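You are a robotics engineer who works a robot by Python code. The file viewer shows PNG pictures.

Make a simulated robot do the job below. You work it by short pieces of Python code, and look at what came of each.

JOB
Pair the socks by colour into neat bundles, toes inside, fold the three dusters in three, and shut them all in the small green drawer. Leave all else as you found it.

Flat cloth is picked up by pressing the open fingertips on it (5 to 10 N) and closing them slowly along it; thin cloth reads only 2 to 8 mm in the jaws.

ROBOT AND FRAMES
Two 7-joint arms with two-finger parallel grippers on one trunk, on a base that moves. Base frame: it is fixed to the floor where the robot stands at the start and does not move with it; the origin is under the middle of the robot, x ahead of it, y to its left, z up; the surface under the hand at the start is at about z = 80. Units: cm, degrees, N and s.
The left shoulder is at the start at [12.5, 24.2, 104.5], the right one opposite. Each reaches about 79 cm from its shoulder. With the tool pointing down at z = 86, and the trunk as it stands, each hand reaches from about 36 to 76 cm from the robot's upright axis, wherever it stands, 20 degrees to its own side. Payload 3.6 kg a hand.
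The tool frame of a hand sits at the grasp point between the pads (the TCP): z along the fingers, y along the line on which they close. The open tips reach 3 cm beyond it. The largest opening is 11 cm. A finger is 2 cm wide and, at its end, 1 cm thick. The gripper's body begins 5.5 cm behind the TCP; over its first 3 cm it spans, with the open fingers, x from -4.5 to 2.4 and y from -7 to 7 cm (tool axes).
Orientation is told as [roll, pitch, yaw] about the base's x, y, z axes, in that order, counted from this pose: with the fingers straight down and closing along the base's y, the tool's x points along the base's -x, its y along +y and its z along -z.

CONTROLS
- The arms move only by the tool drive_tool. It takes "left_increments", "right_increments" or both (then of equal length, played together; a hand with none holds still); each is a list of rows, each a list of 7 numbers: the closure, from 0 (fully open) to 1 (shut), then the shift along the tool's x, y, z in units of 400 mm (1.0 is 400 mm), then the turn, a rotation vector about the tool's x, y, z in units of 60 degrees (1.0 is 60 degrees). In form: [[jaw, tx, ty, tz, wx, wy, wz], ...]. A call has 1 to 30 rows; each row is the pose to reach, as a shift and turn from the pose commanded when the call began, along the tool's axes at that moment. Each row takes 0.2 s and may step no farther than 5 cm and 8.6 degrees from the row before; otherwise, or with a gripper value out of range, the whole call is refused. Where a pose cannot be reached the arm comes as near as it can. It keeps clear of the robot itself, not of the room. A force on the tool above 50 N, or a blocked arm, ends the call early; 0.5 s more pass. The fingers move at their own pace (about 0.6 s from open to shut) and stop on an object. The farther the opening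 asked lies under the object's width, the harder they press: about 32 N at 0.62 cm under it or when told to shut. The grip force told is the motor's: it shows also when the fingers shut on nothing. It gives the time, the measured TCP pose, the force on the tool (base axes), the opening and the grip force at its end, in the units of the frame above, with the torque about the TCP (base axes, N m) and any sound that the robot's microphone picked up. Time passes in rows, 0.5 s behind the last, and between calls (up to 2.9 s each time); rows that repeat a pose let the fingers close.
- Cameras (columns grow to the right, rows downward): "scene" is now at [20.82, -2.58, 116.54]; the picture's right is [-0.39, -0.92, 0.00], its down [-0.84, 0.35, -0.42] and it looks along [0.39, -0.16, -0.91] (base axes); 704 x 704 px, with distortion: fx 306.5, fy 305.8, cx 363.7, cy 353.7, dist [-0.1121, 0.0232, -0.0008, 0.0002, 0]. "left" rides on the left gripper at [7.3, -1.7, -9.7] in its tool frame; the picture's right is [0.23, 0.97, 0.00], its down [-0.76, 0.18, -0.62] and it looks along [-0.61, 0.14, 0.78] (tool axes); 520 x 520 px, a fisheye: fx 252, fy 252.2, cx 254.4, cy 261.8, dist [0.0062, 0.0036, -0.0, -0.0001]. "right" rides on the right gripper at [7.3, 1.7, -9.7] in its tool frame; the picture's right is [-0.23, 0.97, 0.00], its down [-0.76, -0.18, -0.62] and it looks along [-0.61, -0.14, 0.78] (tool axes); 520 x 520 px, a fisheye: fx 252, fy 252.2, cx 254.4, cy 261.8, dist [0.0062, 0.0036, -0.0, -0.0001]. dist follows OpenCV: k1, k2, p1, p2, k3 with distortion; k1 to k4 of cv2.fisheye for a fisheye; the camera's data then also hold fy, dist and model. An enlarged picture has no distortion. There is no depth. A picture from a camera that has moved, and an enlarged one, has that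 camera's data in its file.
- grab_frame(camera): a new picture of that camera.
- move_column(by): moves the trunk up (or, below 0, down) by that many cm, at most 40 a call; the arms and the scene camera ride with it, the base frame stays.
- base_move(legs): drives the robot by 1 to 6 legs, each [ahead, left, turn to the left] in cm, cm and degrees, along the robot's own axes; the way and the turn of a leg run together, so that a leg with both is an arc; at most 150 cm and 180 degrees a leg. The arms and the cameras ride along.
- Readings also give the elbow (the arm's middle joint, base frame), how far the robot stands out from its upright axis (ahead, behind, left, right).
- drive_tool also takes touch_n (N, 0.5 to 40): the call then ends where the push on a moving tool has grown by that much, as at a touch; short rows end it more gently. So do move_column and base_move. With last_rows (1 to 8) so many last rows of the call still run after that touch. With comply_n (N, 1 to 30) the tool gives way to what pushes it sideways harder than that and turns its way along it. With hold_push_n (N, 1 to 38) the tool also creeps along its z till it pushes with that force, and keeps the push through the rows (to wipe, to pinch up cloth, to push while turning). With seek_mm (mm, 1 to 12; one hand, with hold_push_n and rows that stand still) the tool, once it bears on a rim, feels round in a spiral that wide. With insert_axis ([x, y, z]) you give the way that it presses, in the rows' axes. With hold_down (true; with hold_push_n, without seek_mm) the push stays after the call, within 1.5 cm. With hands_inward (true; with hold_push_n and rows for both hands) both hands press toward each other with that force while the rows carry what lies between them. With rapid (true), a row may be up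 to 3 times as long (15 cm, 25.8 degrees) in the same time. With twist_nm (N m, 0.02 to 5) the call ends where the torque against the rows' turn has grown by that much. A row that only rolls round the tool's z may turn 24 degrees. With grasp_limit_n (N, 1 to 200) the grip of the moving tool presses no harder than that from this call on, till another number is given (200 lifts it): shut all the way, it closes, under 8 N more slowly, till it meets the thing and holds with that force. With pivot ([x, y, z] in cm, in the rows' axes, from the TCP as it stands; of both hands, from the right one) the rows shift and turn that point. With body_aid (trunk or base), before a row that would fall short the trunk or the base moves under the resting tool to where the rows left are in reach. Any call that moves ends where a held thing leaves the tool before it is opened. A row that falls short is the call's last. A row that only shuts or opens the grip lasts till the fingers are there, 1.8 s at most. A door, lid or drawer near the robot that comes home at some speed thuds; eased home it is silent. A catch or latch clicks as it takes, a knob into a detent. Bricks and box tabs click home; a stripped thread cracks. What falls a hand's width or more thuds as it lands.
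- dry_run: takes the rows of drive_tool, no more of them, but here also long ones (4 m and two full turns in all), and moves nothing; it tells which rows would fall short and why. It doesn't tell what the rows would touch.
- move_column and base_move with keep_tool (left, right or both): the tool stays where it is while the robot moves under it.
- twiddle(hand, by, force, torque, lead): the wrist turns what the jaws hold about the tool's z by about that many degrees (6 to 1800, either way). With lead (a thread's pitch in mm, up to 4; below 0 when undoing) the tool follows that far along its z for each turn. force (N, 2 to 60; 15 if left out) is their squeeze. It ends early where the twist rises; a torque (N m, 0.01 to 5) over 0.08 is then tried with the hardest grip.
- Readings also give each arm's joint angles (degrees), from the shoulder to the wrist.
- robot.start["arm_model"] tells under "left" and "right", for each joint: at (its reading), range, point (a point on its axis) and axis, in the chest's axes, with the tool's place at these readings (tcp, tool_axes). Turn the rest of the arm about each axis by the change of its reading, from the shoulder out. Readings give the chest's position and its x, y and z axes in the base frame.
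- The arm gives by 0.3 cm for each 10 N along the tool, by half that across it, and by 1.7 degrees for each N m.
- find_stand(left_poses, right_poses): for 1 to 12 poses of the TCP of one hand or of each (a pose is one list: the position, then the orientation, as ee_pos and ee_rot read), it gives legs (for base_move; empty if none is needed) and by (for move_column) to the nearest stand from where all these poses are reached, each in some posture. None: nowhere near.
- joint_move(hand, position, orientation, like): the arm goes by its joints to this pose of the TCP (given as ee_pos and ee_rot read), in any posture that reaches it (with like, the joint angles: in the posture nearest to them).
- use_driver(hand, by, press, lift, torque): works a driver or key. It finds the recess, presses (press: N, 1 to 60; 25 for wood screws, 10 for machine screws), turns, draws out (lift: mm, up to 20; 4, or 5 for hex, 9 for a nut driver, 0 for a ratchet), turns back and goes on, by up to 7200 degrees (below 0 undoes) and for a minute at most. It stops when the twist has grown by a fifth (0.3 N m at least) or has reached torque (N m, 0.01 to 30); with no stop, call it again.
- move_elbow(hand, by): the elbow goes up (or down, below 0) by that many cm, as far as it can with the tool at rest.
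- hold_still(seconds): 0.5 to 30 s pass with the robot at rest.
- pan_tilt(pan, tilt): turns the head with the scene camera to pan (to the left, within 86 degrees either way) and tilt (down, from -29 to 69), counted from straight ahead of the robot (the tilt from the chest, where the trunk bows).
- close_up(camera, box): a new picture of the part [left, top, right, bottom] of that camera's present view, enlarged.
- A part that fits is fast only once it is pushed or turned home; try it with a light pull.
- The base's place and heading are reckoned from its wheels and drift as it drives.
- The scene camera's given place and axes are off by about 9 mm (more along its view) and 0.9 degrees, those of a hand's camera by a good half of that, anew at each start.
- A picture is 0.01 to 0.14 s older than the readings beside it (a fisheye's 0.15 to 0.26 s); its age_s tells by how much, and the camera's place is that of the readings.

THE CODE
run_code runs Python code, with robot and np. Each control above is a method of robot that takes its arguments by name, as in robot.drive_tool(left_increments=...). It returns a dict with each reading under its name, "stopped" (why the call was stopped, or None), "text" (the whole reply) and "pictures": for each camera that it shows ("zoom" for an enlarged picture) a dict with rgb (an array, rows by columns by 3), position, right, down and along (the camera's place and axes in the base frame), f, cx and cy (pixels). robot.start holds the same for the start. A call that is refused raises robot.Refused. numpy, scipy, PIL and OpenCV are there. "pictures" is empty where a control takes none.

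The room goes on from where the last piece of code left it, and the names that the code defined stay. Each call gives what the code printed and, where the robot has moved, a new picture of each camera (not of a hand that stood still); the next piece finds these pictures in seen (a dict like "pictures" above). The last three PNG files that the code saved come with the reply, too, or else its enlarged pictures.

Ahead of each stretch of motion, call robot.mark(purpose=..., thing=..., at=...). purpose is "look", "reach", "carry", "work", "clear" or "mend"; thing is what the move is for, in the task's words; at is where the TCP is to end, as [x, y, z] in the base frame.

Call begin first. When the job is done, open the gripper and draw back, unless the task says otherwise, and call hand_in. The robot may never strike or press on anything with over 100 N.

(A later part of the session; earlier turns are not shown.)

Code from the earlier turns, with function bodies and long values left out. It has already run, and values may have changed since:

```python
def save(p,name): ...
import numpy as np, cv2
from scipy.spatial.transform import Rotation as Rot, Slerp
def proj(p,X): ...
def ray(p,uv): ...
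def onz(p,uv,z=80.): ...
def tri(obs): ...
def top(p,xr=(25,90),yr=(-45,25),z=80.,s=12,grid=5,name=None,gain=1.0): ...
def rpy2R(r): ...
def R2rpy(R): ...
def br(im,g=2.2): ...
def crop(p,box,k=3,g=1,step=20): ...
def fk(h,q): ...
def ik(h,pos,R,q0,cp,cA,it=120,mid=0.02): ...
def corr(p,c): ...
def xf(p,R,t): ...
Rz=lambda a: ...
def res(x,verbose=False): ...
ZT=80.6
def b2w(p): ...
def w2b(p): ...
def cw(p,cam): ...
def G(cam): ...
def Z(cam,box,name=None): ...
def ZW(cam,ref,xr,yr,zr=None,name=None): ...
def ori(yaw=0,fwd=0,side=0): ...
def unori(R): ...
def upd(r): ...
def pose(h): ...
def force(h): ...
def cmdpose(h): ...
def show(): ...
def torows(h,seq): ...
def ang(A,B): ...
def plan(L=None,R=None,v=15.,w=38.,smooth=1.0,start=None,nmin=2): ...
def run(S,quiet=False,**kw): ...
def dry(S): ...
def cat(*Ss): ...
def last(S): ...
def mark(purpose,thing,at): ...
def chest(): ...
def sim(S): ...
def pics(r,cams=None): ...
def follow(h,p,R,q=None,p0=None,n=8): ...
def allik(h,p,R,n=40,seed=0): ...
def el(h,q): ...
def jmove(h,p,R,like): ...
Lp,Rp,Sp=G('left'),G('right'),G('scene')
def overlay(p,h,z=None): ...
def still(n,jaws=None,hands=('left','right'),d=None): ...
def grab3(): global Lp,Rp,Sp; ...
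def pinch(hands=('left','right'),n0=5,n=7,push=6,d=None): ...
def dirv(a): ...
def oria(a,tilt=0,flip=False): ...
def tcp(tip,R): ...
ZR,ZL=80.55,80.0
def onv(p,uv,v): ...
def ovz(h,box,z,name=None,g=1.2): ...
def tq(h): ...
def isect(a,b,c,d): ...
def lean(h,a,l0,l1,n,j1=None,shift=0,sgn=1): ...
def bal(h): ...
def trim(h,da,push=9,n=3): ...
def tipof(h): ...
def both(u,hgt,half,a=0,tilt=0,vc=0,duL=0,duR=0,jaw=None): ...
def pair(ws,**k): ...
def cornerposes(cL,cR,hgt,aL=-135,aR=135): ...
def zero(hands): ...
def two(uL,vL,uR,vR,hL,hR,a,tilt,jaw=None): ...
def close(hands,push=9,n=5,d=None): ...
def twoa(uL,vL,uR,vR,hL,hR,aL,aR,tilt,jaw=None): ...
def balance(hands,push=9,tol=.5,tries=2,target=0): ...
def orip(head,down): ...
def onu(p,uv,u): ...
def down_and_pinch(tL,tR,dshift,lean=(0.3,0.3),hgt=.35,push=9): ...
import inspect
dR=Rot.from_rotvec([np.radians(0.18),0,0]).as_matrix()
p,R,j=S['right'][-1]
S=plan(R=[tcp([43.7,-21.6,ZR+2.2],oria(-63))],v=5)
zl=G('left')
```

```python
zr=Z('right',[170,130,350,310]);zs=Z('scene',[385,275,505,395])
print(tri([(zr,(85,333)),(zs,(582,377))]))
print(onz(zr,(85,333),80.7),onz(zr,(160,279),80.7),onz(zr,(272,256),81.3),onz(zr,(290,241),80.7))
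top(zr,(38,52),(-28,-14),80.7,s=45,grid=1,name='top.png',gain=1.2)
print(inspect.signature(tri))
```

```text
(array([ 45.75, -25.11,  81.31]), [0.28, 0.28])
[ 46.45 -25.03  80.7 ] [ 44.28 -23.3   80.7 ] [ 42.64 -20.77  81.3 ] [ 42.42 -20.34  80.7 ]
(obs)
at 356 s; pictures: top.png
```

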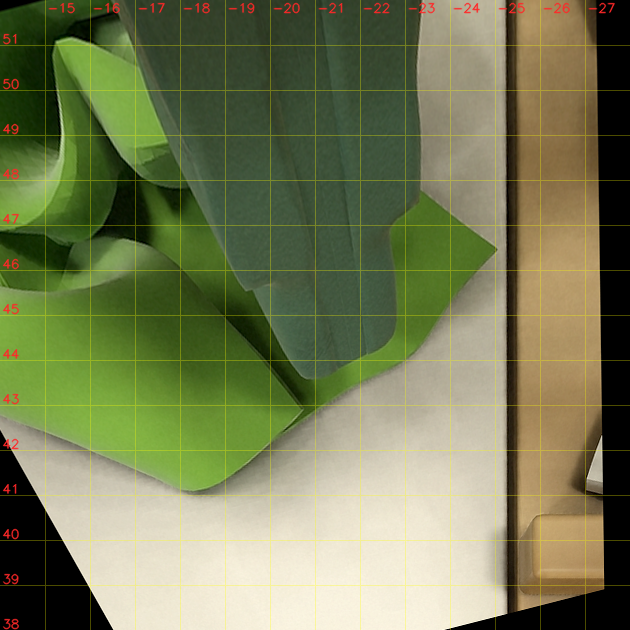

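```python
mark('work','green duster: slide the corner out of the heap',[30,-20.5,83.5])
S=plan(R=[tcp([45.2,-23.0,ZR+1.4],oria(-63))+(0,),tcp([45.6,-23.1,ZR+.15],oria(-63))+(0,)],v=5)
run(S,quiet=True)
z=cmdpose('right')[0][2]
S0=still(2,None,('right',))
S1=plan(R=[(np.array([41.5,-21.7,z]),oria(-70),0),(np.array([30,-20.5,z]),oria(-95),0)],v=9)
S=cat(S0,S1);d=dry(S)
if 'every row' in d['text']:
    r=run(S,hold_push_n=4)
    grab3();zs=Z('scene',[360,280,540,460],'zs.png')
    top(Sp,(20,60),(-30,20),80.5,s=16,name='top.png',gain=1.2)
```

```text
right joints allow a turn about the tool's z of: [150.0, -200.0]
dry 13 rows: every row is in reach
right joints allow a turn about the tool's z of: [100.0, -290.0]
L [13.99 12.28 89.93] [89.8  0.4 -0.1] F [-0.3  0.1  0.3] w 2.58 g 0.1 q [ 120   37  -94  132 -112  104  -29] el [ 13.  41. 111.]
R [ 30.02 -20.57  83.49] [-4.7  0.3 -0.1] F [ 1.2 -0.6  3.7] w 0.0 g 8.2 q [ 110   43  -97  100  122 -102   92] el [ 12. -43. 105.]
t 360.6 stopped None
at 361 s; pictures: scene, right, zs.png, top.png
```

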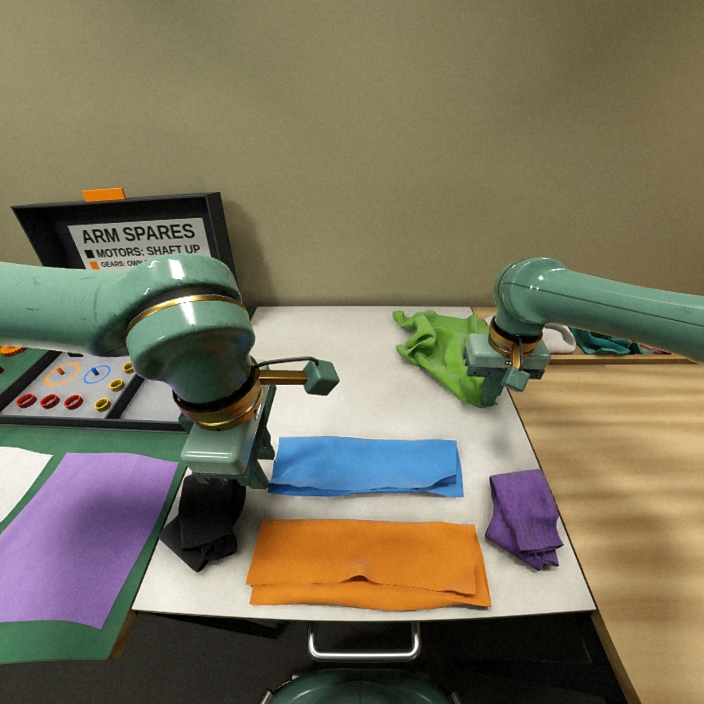

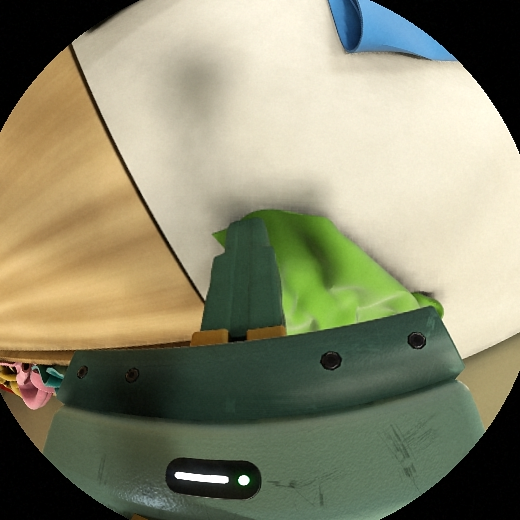

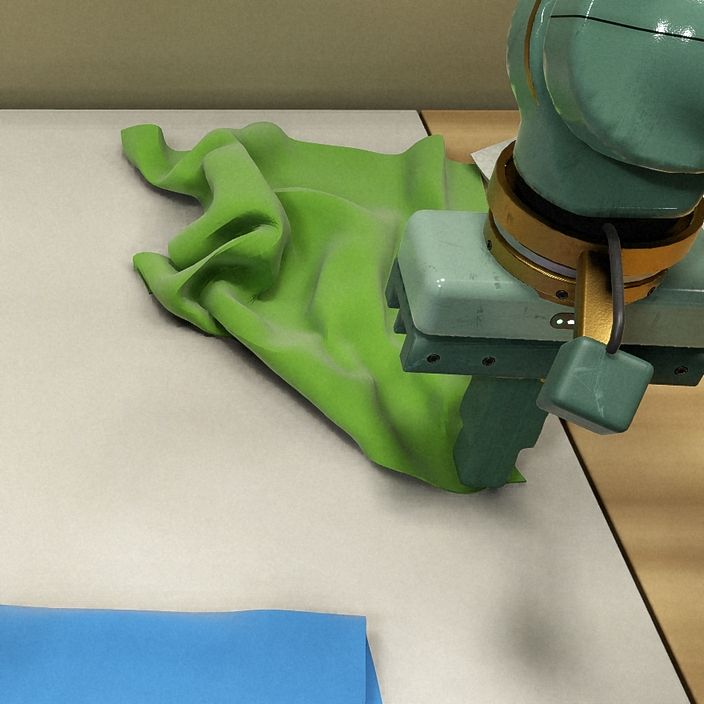

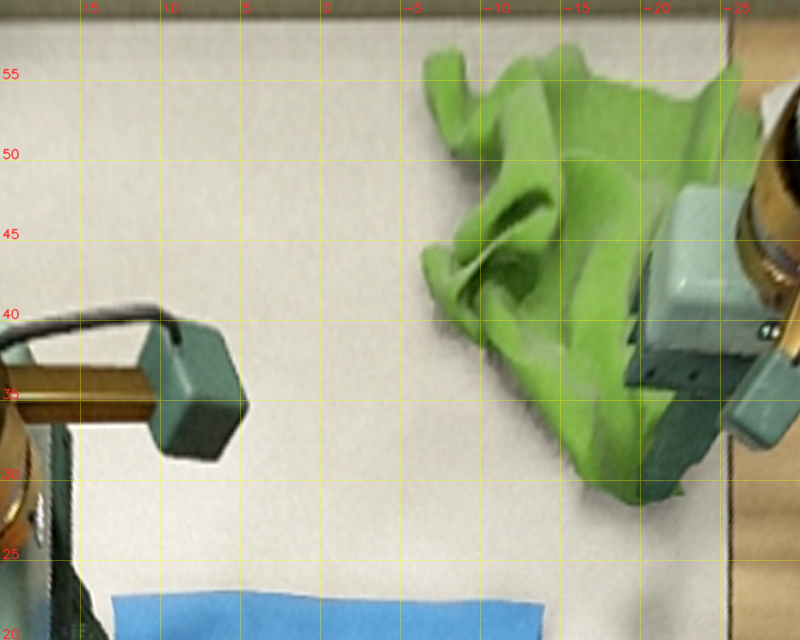

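```python
zs=Z('scene',[385,330,435,380],'zs.png')
zr=Z('right',[385,255,465,335],'zr.png')
for yaw,f,s in [(90,0,0),(0,0,0),(-30,0,0),(-30,15,0),(60,0,0)]:
    S=plan(L=[tcp([41.5,-7.5,ZL+1],ori(yaw,f,s))+(3,)],v=20,w=42)
    print(yaw,f,s,len(S['left']));d=dry(S)
```

```text
90 0 0 11
dry 11 rows: left hand would fall short: row 10, 11 (row 10: joint 2 at its end (1 is at the shoulder); short by 2.2 cm and 0.0 degrees; the last pose is in reach with the trunk moved by -10.0 cm; with body_aid the robot looks for a place from which the rows are in reach)
0 0 0 13
dry 13 rows: left hand would fall short: row 12, 13 (row 12: joint 2, 5, 7 at its end (1 is at the shoulder); short by 2.4 cm and 6.0 degrees; the last pose is in reach with the trunk moved by -10.0 cm; with body_aid the robot looks for a place from which the rows are in reach)
-30 0 0 17
dry 17 rows: left hand would fall short: row 14, 15, 16, 17 (row 14: joint 7 at its end (1 is at the shoulder); short by 0.6 cm and 2.0 degrees; the last pose is in reach with the trunk moved by -10.0 cm; with body_aid the robot looks for a place from which the rows are in reach)
-30 15 0 17
dry 17 rows: left hand would fall short: row 17 (row 17: joint 7 at its end (1 is at the shoulder); short by 0.8 cm and 3.0 degrees; another posture of the arm reaches the last pose; with body_aid the robot looks for a place from which the rows are in reach)
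60 0 0 11
dry 11 rows: left hand would fall short: row 10, 11 (row 10: joint 2 at its end (1 is at the shoulder); short by 2.2 cm and 2.0 degrees; the last pose is in reach with the trunk moved by -10.0 cm; with body_aid the robot looks for a place from which the rows are in reach)
at 361 s; pictures: scene, zs.png, zr.png
```

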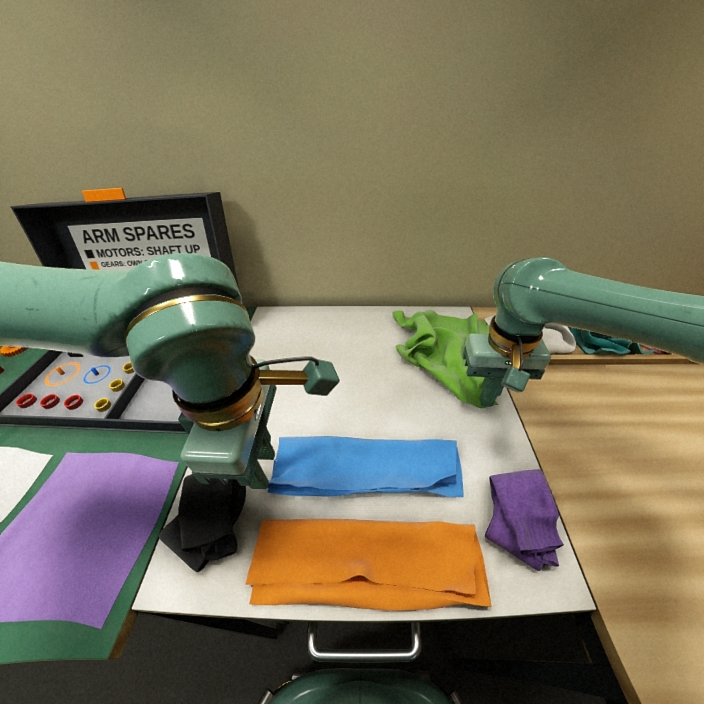

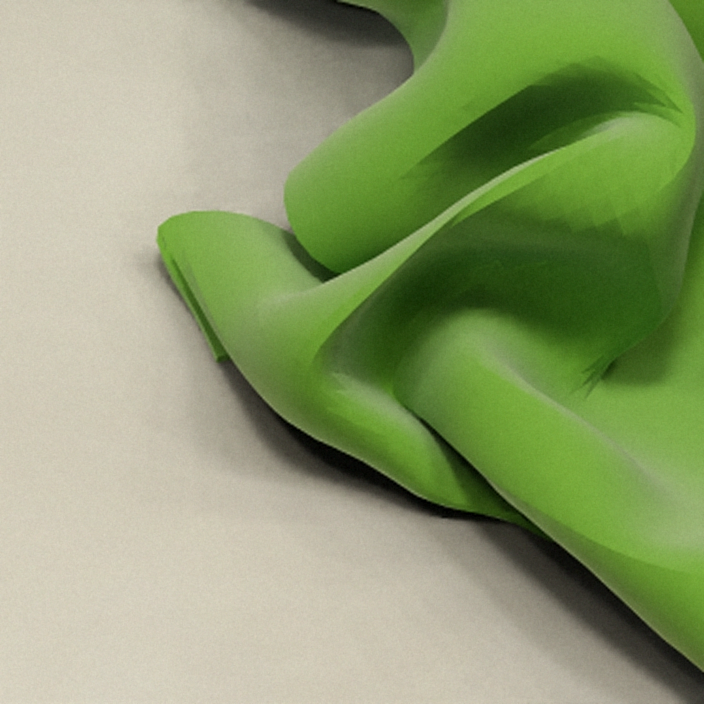

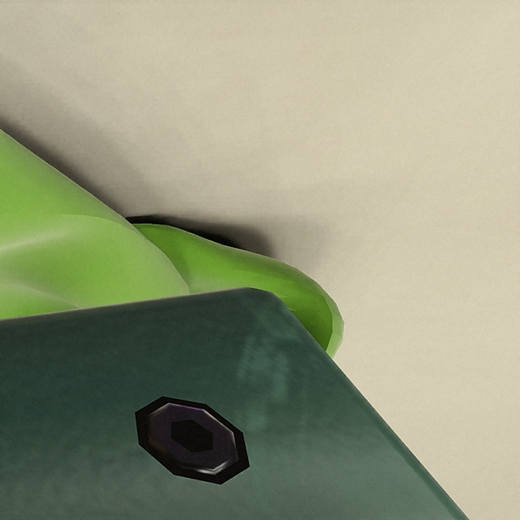

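```python
def leanR(a,ang,head=None):
    """closing axis along heading a, fingers lean toward heading head (default a-90)"""
    head=a-90 if head is None else head
    return Rot.from_rotvec(np.cross([0,0,-1],dirv(head))*np.radians(ang)).as_matrix()@oria(a)
for ang in (10,15,20):
    S=plan(L=[tcp([42.3,-7.8,ZL+0.3],leanR(28,ang))+(3.6,)],v=20,w=42);d=dry(S)
S=plan(L=[tcp([28,4,ZL+8],leanR(15,8))+(3.6,),tcp([40.6,-5.2,ZL+5.5],leanR(28,15))+(3.6,)],v=18);d=dry(S)
```

```text
Traceback (most recent call last):
  File "code132", line 6, in <module>
    S=plan(L=[tcp([42.3,-7.8,ZL+0.3],leanR(28,ang))+(3.6,)],v=20,w=42);d=dry(S)
TypeError: 'int' object is not callable
at 361 s; pictures: none, as the robot has not moved
```

```python
import dis,types
def names(fn):
    out=set(fn.__code__.co_names)
    for c_ in fn.__code__.co_consts:
        if isinstance(c_,types.CodeType): out|=set(c_.co_names)
    return out
for k_,v_ in list(globals().items()):
    if isinstance(v_,types.FunctionType):
        bad=[n for n in names(v_) if n in globals() and not callable(globals()[n]) and not isinstance(globals()[n],types.ModuleType)]
        if bad: print(k_,bad)
ins=list(dis.get_instructions(plan))
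def showuse(code):
    ins=list(dis.get_instructions(code))
    for i,x in enumerate(ins):
        if x.argval=='ang': print([(y.opname,y.argval) for y in ins[max(0,i-3):i+16]])
    for c_ in code.co_consts:
        if isinstance(c_,types.CodeType): showuse(c_)
showuse(plan.__code__)
```

```text
rpy2R ['R0']
R2rpy ['R0']
fk ['AM']
ik ['AM']
res ['P', 'FO', 'OBS']
b2w ['WA', 'WO']
w2b ['WA', 'WO']
cw ['WA', 'CAL', 'WO']
G ['robot']
Z ['robot']
ZW ['ZT']
ori ['R0']
unori ['R0']
upd ['ST']
pose ['WA', 'ST']
force ['WA', 'ST']
show ['ST']
plan ['ang', 'JAW']
run ['robot', 'JAW']
dry ['robot']
mark ['robot']
chest ['WA', 'ST']
sim ['ST']
follow ['ST']
allik ['AM']
jmove ['WA', 'robot']
overlay ['ZT', 'ST']
still ['JAW']
grab3 ['Rp', 'Sp', 'Lp']
tq ['WA', 'ST']
lean ['JAW']
bal ['ST', 'TB']
trim ['robot', 'JAW']
both ['ZL', 'ZR']
cornerposes ['ZL', 'ZR', 'DD', 'OP']
zero ['TB']
balance ['robot', 'JAW']
two ['ZL', 'ZR']
twoa ['ZL', 'ZR']
down_and_pinch ['ZL', 'ZR']
[('BINARY_OP', 10), ('BINARY_SUBSCR', None), ('BINARY_OP', 11), ('LOAD_GLOBAL', 'ang'), ('LOAD_FAST', 'k'), ('LOAD_DEREF', 'i'), ('BINARY_SUBSCR', None), ('LOAD_CONST', 1), ('BINARY_SUBSCR', None), ('LOAD_FAST', 'k'), ('LOAD_DEREF', 'i'), ('LOAD_CONST', 1), ('BINARY_OP', 10), ('BINARY_SUBSCR', None), ('LOAD_CONST', 1), ('BINARY_SUBSCR', None), ('CALL', 2), ('LOAD_DEREF', 'w'), ('BINARY_OP', 11)]
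at 361 s; pictures: none, as the robot has not moved
```

```python
def ang(A_,B_): return float(np.degrees(Rot.from_matrix(A_.T@B_).magnitude()))
print({k_:(type(globals()[k_]).__name__) for k_ in ['R0','P','AM','ZT','CAL']}, ZT)
for tl_ in (10,15,20):
    S=plan(L=[tcp([42.3,-7.8,ZL+0.3],leanR(28,tl_))+(3.6,)],v=20,w=42);d=dry(S)
S=plan(L=[tcp([28,4,ZL+8],leanR(15,8))+(3.6,),tcp([40.6,-5.2,ZL+5.5],leanR(28,15))+(3.6,)],v=18);d=dry(S)
print(np.round(leanR(28,15),2))
```

```text
{'R0': 'ndarray', 'P': 'dict', 'AM': 'dict', 'ZT': 'float', 'CAL': 'dict'} 80.6
dry 11 rows: left hand would fall short: row 11 (row 11: joint 2 at its end (1 is at the shoulder); short by 1.0 cm and 1.0 degrees; the last pose is in reach with the trunk moved by -5.0 cm; with body_aid the robot looks for a place from which the rows are in reach)
dry 11 rows: every row is in reach
dry 11 rows: every row is in reach
dry 11 rows: every row is in reach
[[ 0.45 -0.88  0.12]
 [-0.85 -0.47 -0.23]
 [ 0.26  0.   -0.97]]
at 361 s; pictures: scene
```

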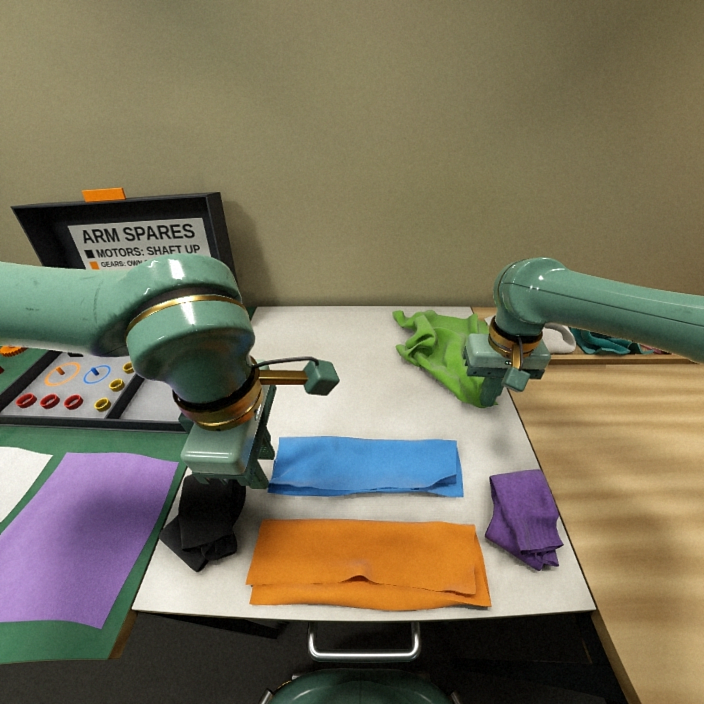

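```python
mark('reach','green duster: near left corner',[40.2,-4.5,88.5])
r=run(S)
grab3()
zl,im=ovz('left',[180,110,360,290],80.5,'zl.png')
top(zl,(34,50),(-16,0),80.8,s=45,grid=1,name='top.png',gain=1.2)
zs=Z('scene',[385,330,435,380],'zs.png')
```

```text
left joints allow a turn about the tool's z of: [130.0, -220.0]
L [40.34 -4.55 88.3 ] [117.5   6.7 -12.8] F [0.2 0.3 0.2] w 3.48 g 0.0 q [ 110   -3  -92   48 -111   91  -38] el [ 18.  20. 106.]
R [ 29.94 -20.56  83.49] [-4.8  0.4 -0. ] F [ 1.1 -0.7  5.6] w 0.0 g 8.2 q [ 110   43  -97  100  122 -102   93] el [ 11. -43. 105.]
t 364.0 stopped None
at 364 s; pictures: scene, left, zl.png, top.png, zs.png
```

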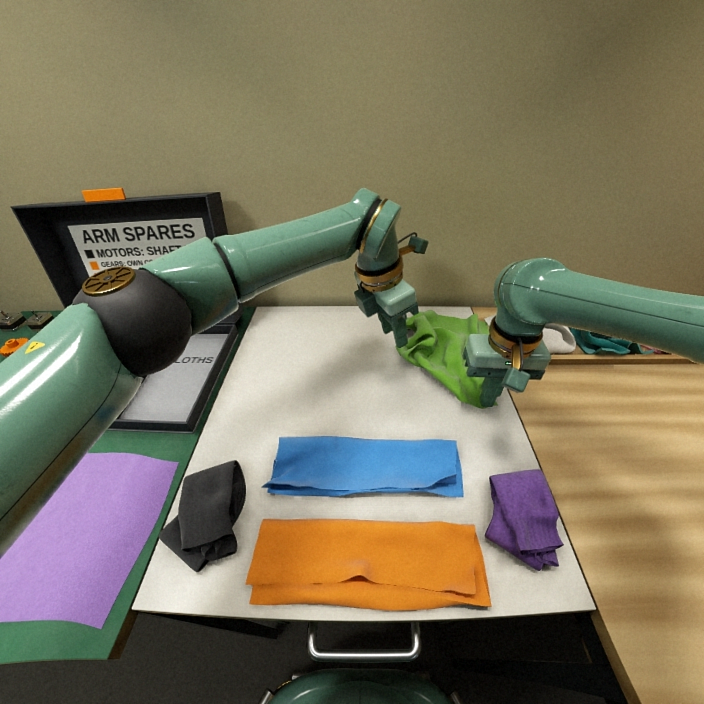

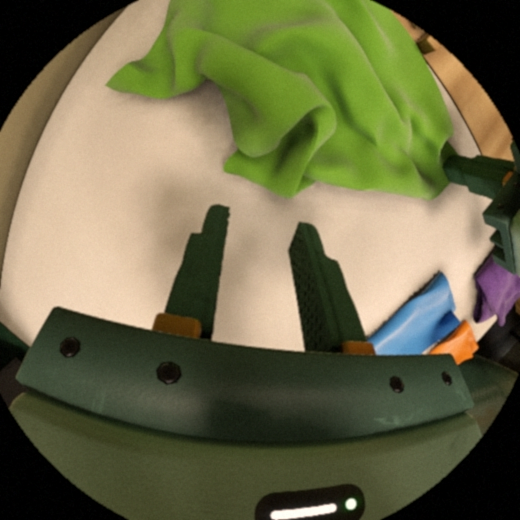

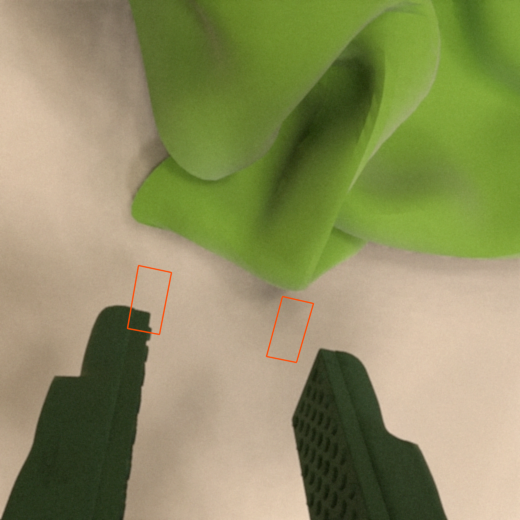

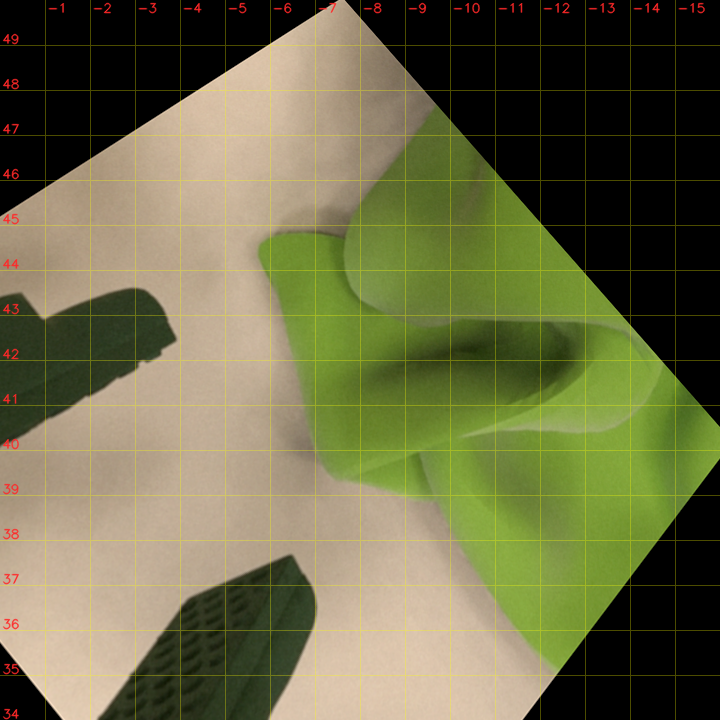

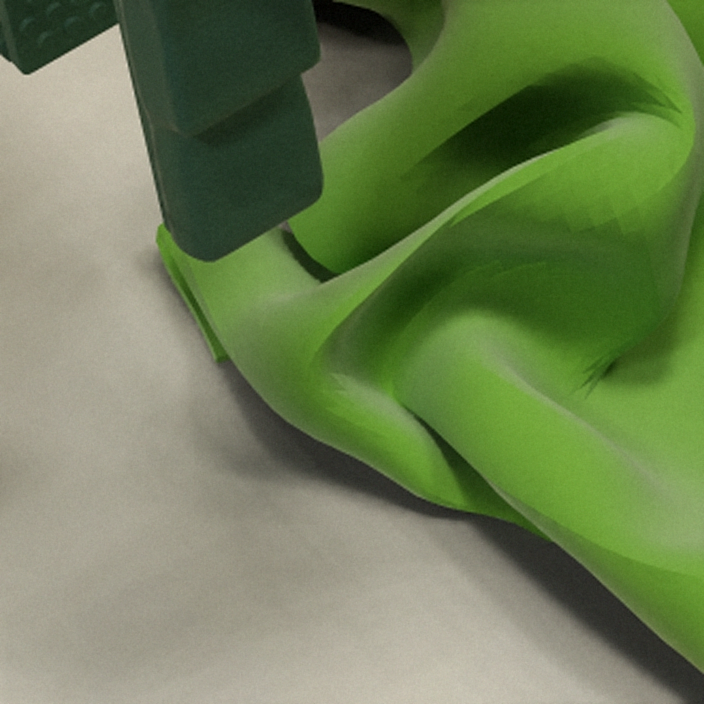

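```python
mark('reach','green duster: near right corner',[31,-21,86.5])
S=plan(R=[tcp([30,-20.6,ZR+1.6],oria(-93))+(0,),tcp([30.5,-20.0,ZR+4],oria(-55))+(2,),tcp([31,-19.5,ZR+4],oria(-10))+(3.1,)],v=8,w=42)
d=dry(S)
if 'every row' in d['text']:
    r=run(S)
    grab3()
    zp,im=ovz('right',[160,90,360,290],80.7,'zr.png')
    top(zp,(24,40),(-29,-13),80.7,s=45,grid=1,name='top.png',gain=1.2)
```

```text
dry 14 rows: every row is in reach
right joints allow a turn about the tool's z of: [190.0, -210.0]
L [40.41 -4.54 88.33] [117.5   6.7 -12.8] F [ 0.2 -0.   0.3] w 3.48 g 0.1 q [ 110   -3  -92   48 -111   92  -38] el [ 18.  20. 106.]
R [ 31.05 -19.5   87.54] [80.2 -0.3 -0.1] F [ 0.4 -0.3 -0.1] w 3.0 g 0.0 q [ 104   40  -82   96  129 -119   16] el [ 12. -41. 104.]
t 367.2 stopped None
at 367 s; pictures: scene, right, zr.png, top.png
```

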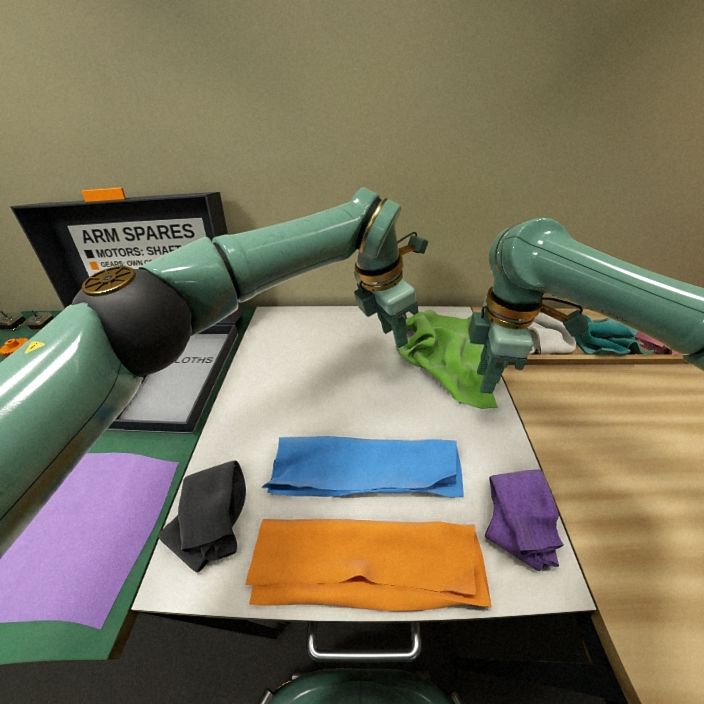

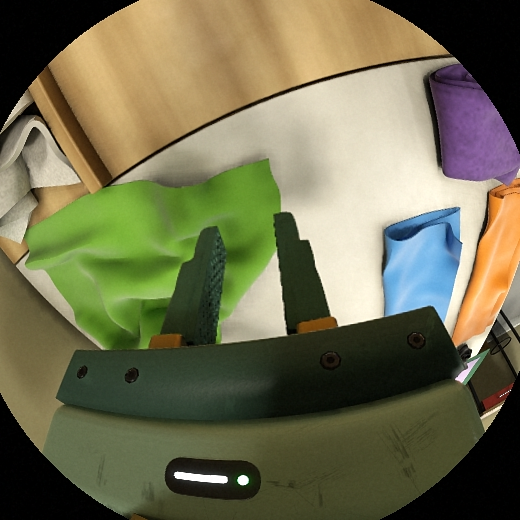

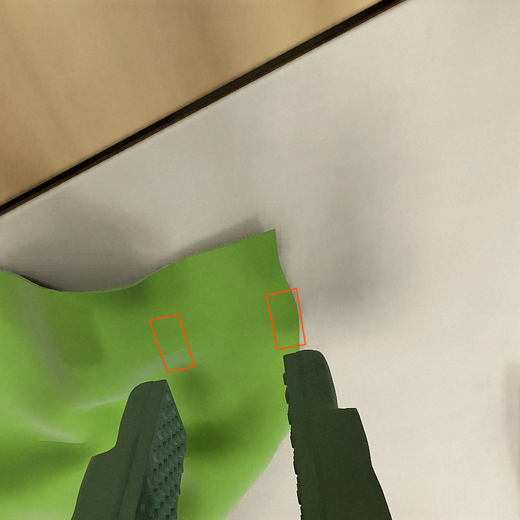

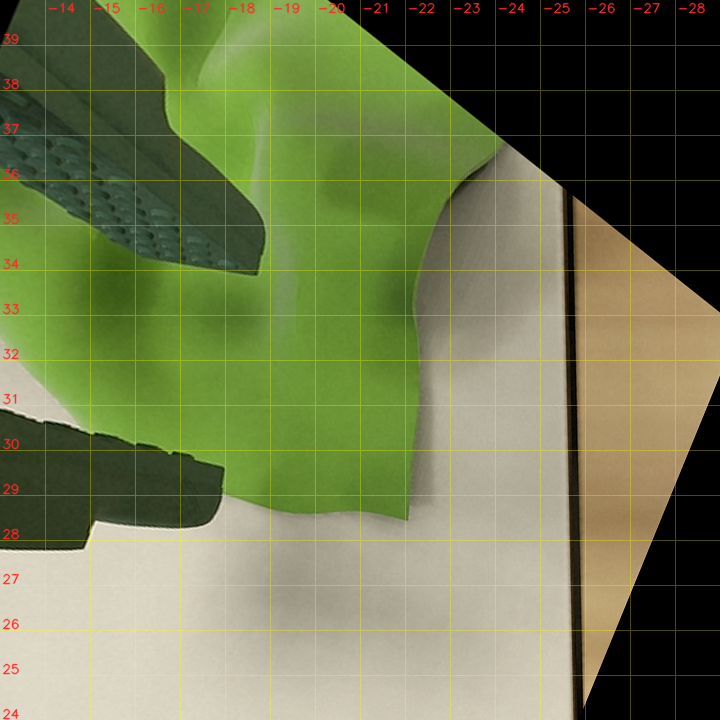

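```python
mark('reach','green duster: pinch near right corner',[31,-21.4,83.5])
r=down_and_pinch(None,(30.95,-21.4,-4),[1.1,-0.08,0],lean=(0,0.3))
zp,im=ovz('right',[170,130,350,310],80.7,'zr.png')
```

```text
right joints allow a turn about the tool's z of: [190.0, -200.0]
right joints allow a turn about the tool's z of: [190.0, -200.0]
bal {'right': (0.79, 10.8)}
bal {'right': (-0.1, 8.1)}
right joints allow a turn about the tool's z of: [180.0, -200.0]
L [40.31 -4.54 88.41] [117.5   6.8 -12.8] F [0.  0.2 0.7] w 3.48 g 0.0 q [ 110   -3  -92   48 -111   92  -38] el [ 18.  20. 106.]
R [ 31.94 -21.44  83.48] [86.   0.   0.2] F [-1.8 -0.8  9.7] w 0.25 g 24.7 q [  97   42  -79   94  121 -116    4] el [ 12. -42. 101.]
t 372.1 stopped None
at 372 s; pictures: scene, right, zr.png
```

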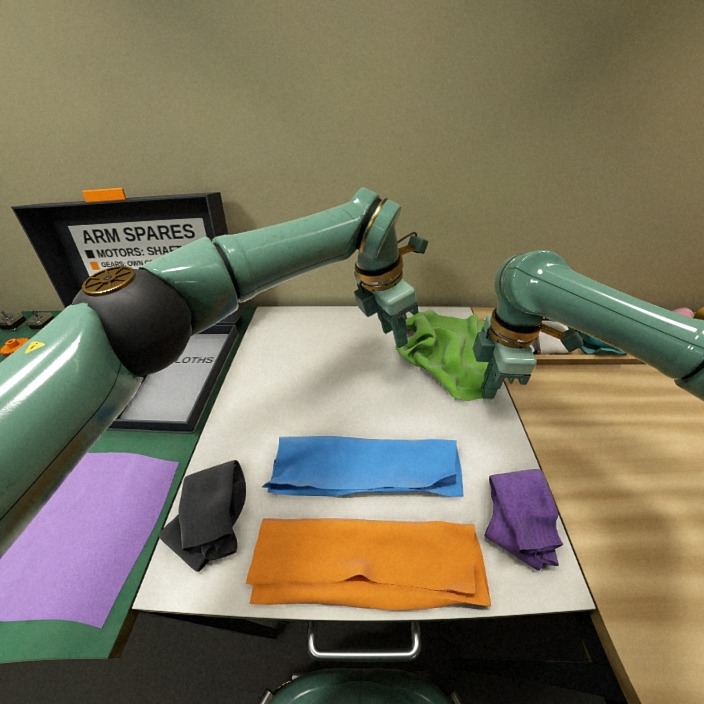

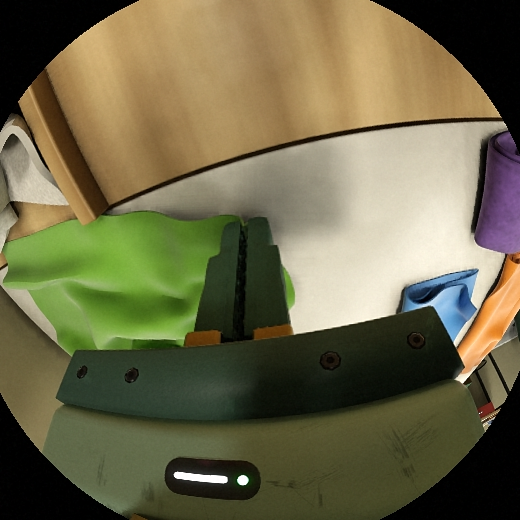

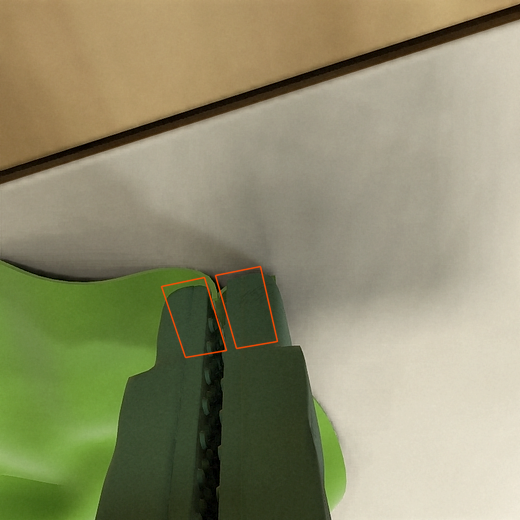

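```python
print(np.round(orip(-90,35),2), np.round(orip(-70,35),2))
Lw=[tcp([36,5,ZL+10],leanR(15,30))+(3.5,),tcp([30,11,ZL+11],orip(-80,35))+(3.5,)]
Rw=[tcp([32.5,-18,ZR+12],oria(-2,5))+(0,),tcp([33,-8,ZR+30.5],oria(0,25))+(0,)]
S=plan(L=Lw,R=Rw,v=16);d=dry(S)
print(sim(S))
```

```text
[[-0.    1.    0.  ]
 [ 0.57  0.   -0.82]
 [-0.82  0.   -0.57]] [[-0.2   0.94  0.28]
 [ 0.54  0.34 -0.77]
 [-0.82  0.   -0.57]]
dry 30 rows: every row is in reach
left max err 0.02 q [ 83.  53. -60. 107. -89.  66. 125.] elbow [ 6. 48. 97.]
right max err 0.01 q [ 134.   21.  -78.   85.  138. -129.   21.] elbow [ 13. -32. 119.]
None
at 372 s; pictures: scene
```

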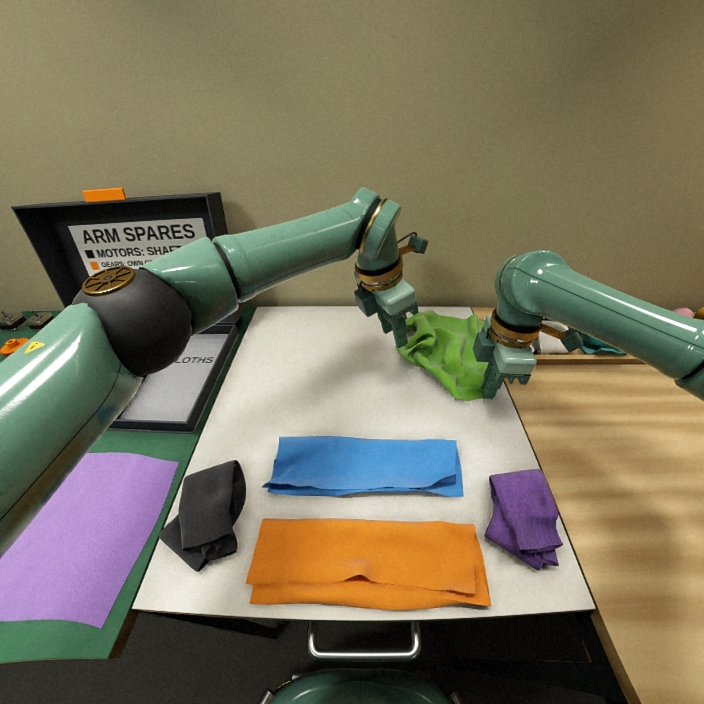

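```python
for a_,t_,tip_ in [(10,55,[31,10,ZL+10]),(25,55,[31,10,ZL+10]),(25,55,[33,-2,ZL+7]),(45,55,[31,-3,ZL+7]),(0,50,[33,-2,ZL+7])]:
    Lw=[tcp(tip_,leanR(a_,t_))+(3.5,)]
    S=plan(L=Lw,R=Rw,v=16);d=dry(S);sim(S)
```

```text
Traceback (most recent call last):
  File "code139", line 3, in <module>
    S=plan(L=Lw,R=Rw,v=16);d=dry(S);sim(S)
ValueError: Expected number of rotations to be equal to number of timestamps given, got 3 rotations and 2 timestamps.
at 372 s; pictures: none, as the robot has not moved
```

```python
for a_,t_,tip_ in [(10,55,[31,10,ZL+10]),(25,55,[31,10,ZL+10]),(25,55,[33,-2,ZL+7]),(45,55,[31,-3,ZL+7]),(0,50,[33,-2,ZL+7])]:
    Lw=[tcp([36,5,ZL+10],leanR(25,35))+(3.5,),tcp(tip_,leanR(a_,t_))+(3.5,)]
    S=plan(L=Lw,R=Rw,v=16);d=dry(S);sim(S)
```

```text
dry 13 rows: every row is in reach
left max err 0.02 q [ 86.  52. -66. 105. -87.  63. -55.] elbow [ 7. 48. 98.]
right max err 0.01 q [ 134.   21.  -78.   85.  138. -129.   21.] elbow [ 13. -32. 119.]
dry 13 rows: every row is in reach
left max err 0.01 q [  86.   55.  -68.  116. -104.   52.  -24.] elbow [ 6. 49. 99.]
right max err 0.01 q [ 134.   21.  -78.   85.  138. -129.   21.] elbow [ 13. -32. 119.]
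dry 13 rows: every row is in reach
left max err 0.01 q [  87.   34.  -74.  107. -123.   51.   -7.] elbow [13. 40. 96.]
right max err 0.01 q [ 134.   21.  -78.   85.  138. -129.   21.] elbow [ 13. -32. 119.]
dry 13 rows: every row is in reach
left max err 0.01 q [  89.   31.  -80.  119. -162.   68.   32.] elbow [14. 38. 96.]
right max err 0.01 q [ 134.   21.  -78.   85.  138. -129.   21.] elbow [ 13. -32. 119.]
dry 13 rows: every row is in reach
left max err 0.02 q [ 91.  28. -73.  87. -93.  68. -59.] elbow [15. 37. 98.]
right max err 0.01 q [ 134.   21.  -78.   85.  138. -129.   21.] elbow [ 13. -32. 119.]
at 372 s; pictures: scene
```

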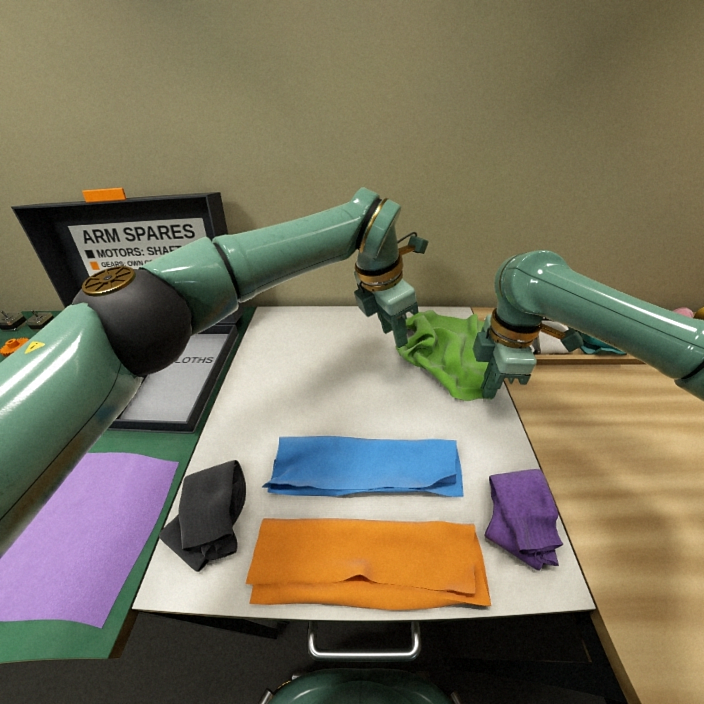

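```python
mark('work','green duster: lift to hang it free',[32,-8,113.7])
Lw=[tcp([36,5,ZL+10],leanR(25,35))+(3.5,),tcp([31,9,ZL+10],leanR(20,55))+(3.5,)]
S=plan(L=Lw,R=Rw,v=13);d=dry(S)
if 'every row' in d['text']:
    r=run(S)
    grab3()
    zs=Z('scene',[330,190,530,390],'zs.png')
    zl=Z('left',[150,60,370,280],'zl.png')
```

```text
dry 15 rows: every row is in reach
left joints allow a turn about the tool's z of: [140.0, -210.0] | right joints allow a turn about the tool's z of: [180.0, -220.0]
L [30.26 11.39 91.52] [101.6  16.5 -53.5] F [0.4 0.1 0.5] w 3.48 g 0.0 q [ 86  53 -67 113 -99  54 -33] el [ 7. 48. 98.]
R [ 31.8   -8.01 113.65] [89.9 25.2 -0.1] F [ 0.2 -0.3 -0.3] w 0.25 g 24.9 q [ 135   21  -79   86  138 -128   21] el [ 13. -32. 119.]
t 375.6 stopped None
at 379 s; pictures: scene, right, left, zs.png, zl.png
```

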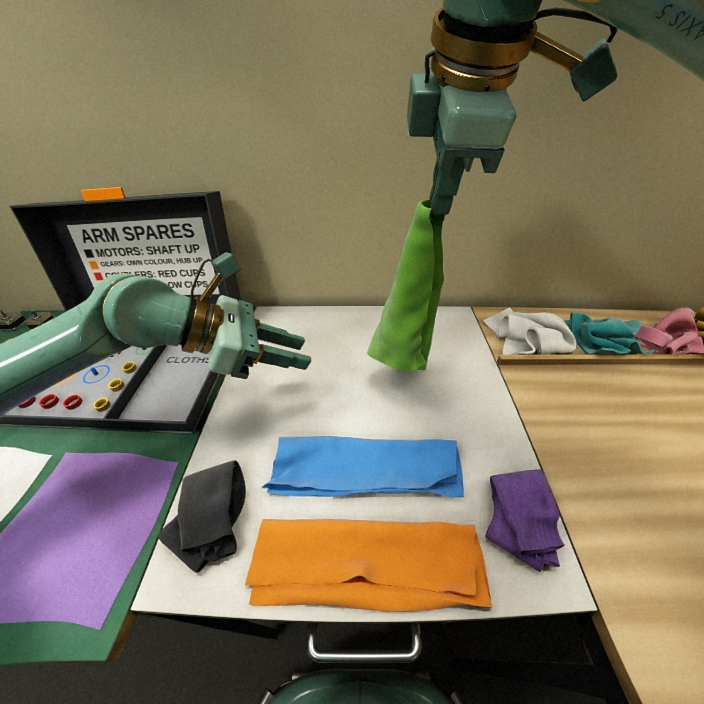

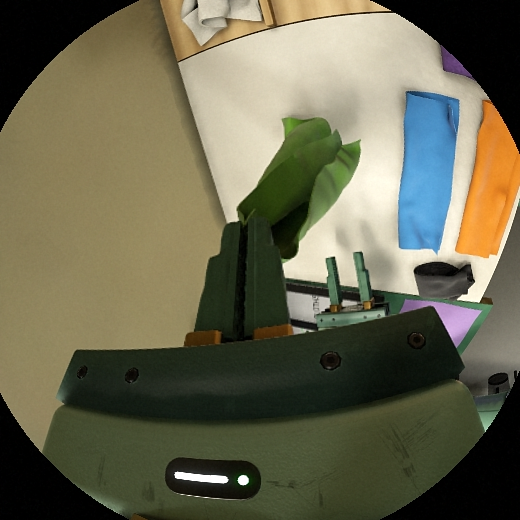

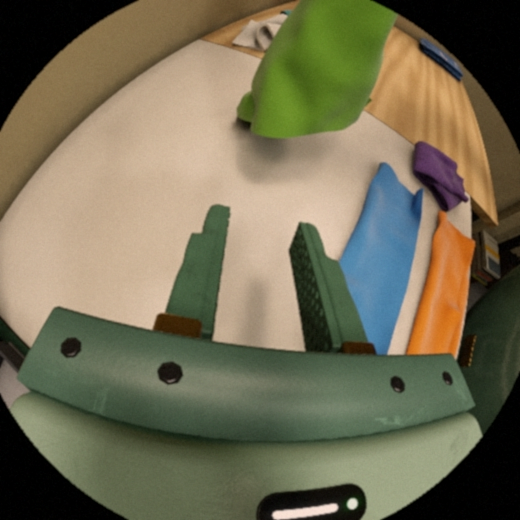

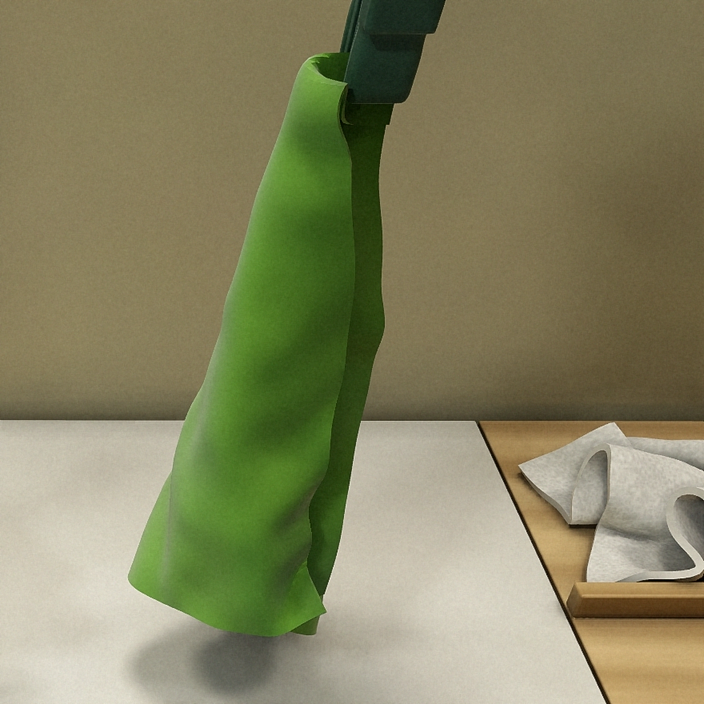

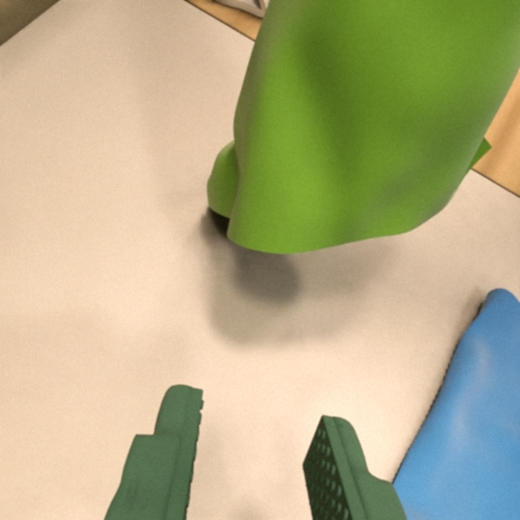

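```python
grab3()
zs=Z('scene',[330,190,530,390]);zl=Z('left',[150,60,370,280]);zr=Z('right',[250,90,390,230],'zr.png')
print(tri([(zs,(326,612)),(zl,(491,146))]))
for yaw_,f_ in [(-30,15),(-45,15),(-60,15),(-60,25),(-60,0)]:
    Rw=[tcp([33,-8,ZR+30.5],ori(30,20))+(0,),tcp([33,-8,ZR+30.5],ori(yaw_,f_))+(0,)]
    S=plan(R=Rw,v=16,w=42);d=dry(S);sim(S)
print(np.round(ori(-60,15),2))
```

```text
(array([28.31, -8.79, 90.55]), [0.24, 0.24])
dry 17 rows: every row is in reach
right max err 0.03 q [ 154.   16. -111.   74.  157. -108.  117.] elbow [  9. -29. 126.]
dry 19 rows: every row is in reach
right max err 0.03 q [ 156.   15. -114.   74.  159. -105.  129.] elbow [  8. -29. 127.]
dry 20 rows: every row is in reach
right max err 0.03 q [ 158.   14. -118.   74.  161. -102.  141.] elbow [  7. -28. 128.]
dry 20 rows: every row is in reach
right max err 0.03 q [ 160.   18. -115.   86.  146.  -93.  146.] elbow [  6. -31. 128.]
dry 21 rows: right hand would fall short: row 17, 18, 19, 20, 21 (row 17: joint 5 at its end (1 is at the shoulder); short by 0.1 cm and 5.0 degrees; another posture of the arm reaches the last pose; with body_aid the robot looks for a place from which the rows are in reach)
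right max err 1.88 q [ 135.   12.  -81.   60.  162. -145.  170.] elbow [ 14. -27. 119.]
[[-0.48  0.84  0.26]
 [ 0.87  0.5  -0.  ]
 [-0.13  0.22 -0.97]]
at 380 s; pictures: scene, zr.png
```

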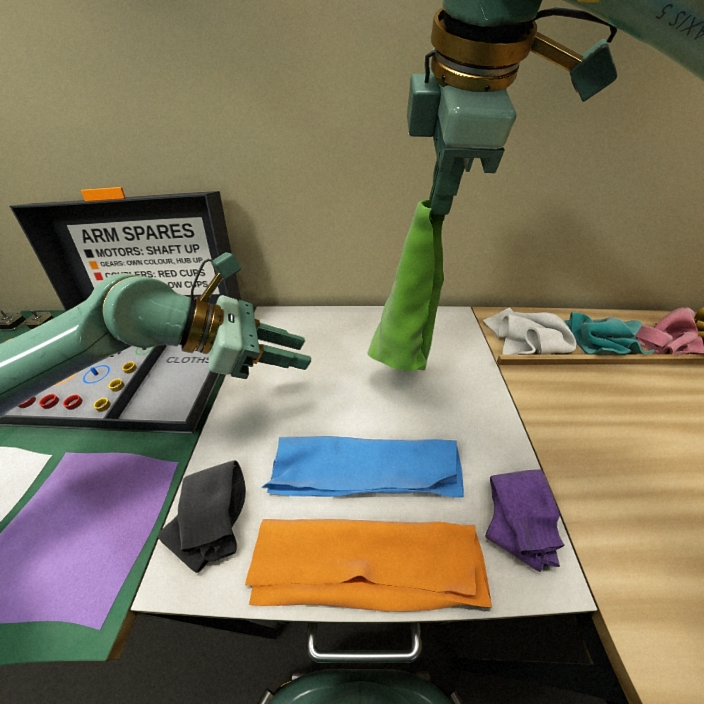

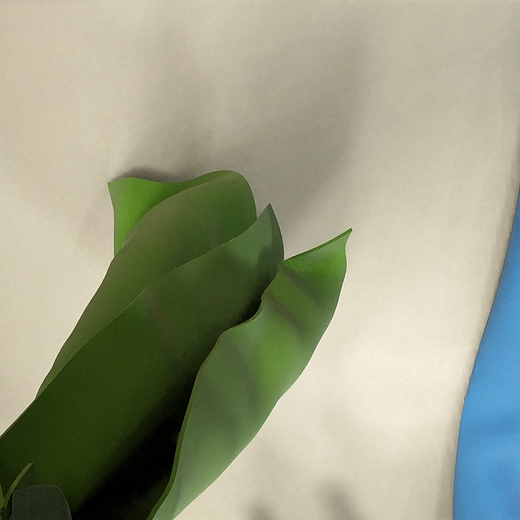

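```python
mark('work','green duster: turn the free corner to the left hand',[30.5,-6.5,113.8])
Rw=[tcp([32.3,-7.3,ZR+30.6],ori(30,23))+(0,),tcp([31.5,-6.5,ZR+30.6],ori(-55,22))+(0,)]
S=plan(R=Rw,v=16,w=40);d=dry(S)
if 'every row' in d['text']:
    r=run(S)
    grab3()
    zs=Z('scene',[320,200,520,400],'zs.png')
    zl=Z('left',[150,40,370,260],'zl.png')
```

```text
dry 21 rows: every row is in reach
right joints allow a turn about the tool's z of: [40.0, -360.0]
L [30.22 11.4  91.55] [101.7  16.5 -53.5] F [0.1 0.2 0.4] w 3.48 g 0.0 q [ 86  53 -67 113 -99  54 -33] el [ 7. 48. 98.]
R [ 30.39  -6.49 113.84] [-55.1  21.9   0.3] F [ 0.3  0.1 -0.6] w 0.25 g 24.9 q [ 155   18 -107   84  148 -102  148] el [  8. -31. 127.]
t 384.7 stopped None
at 387 s; pictures: scene, right, zs.png, zl.png
```

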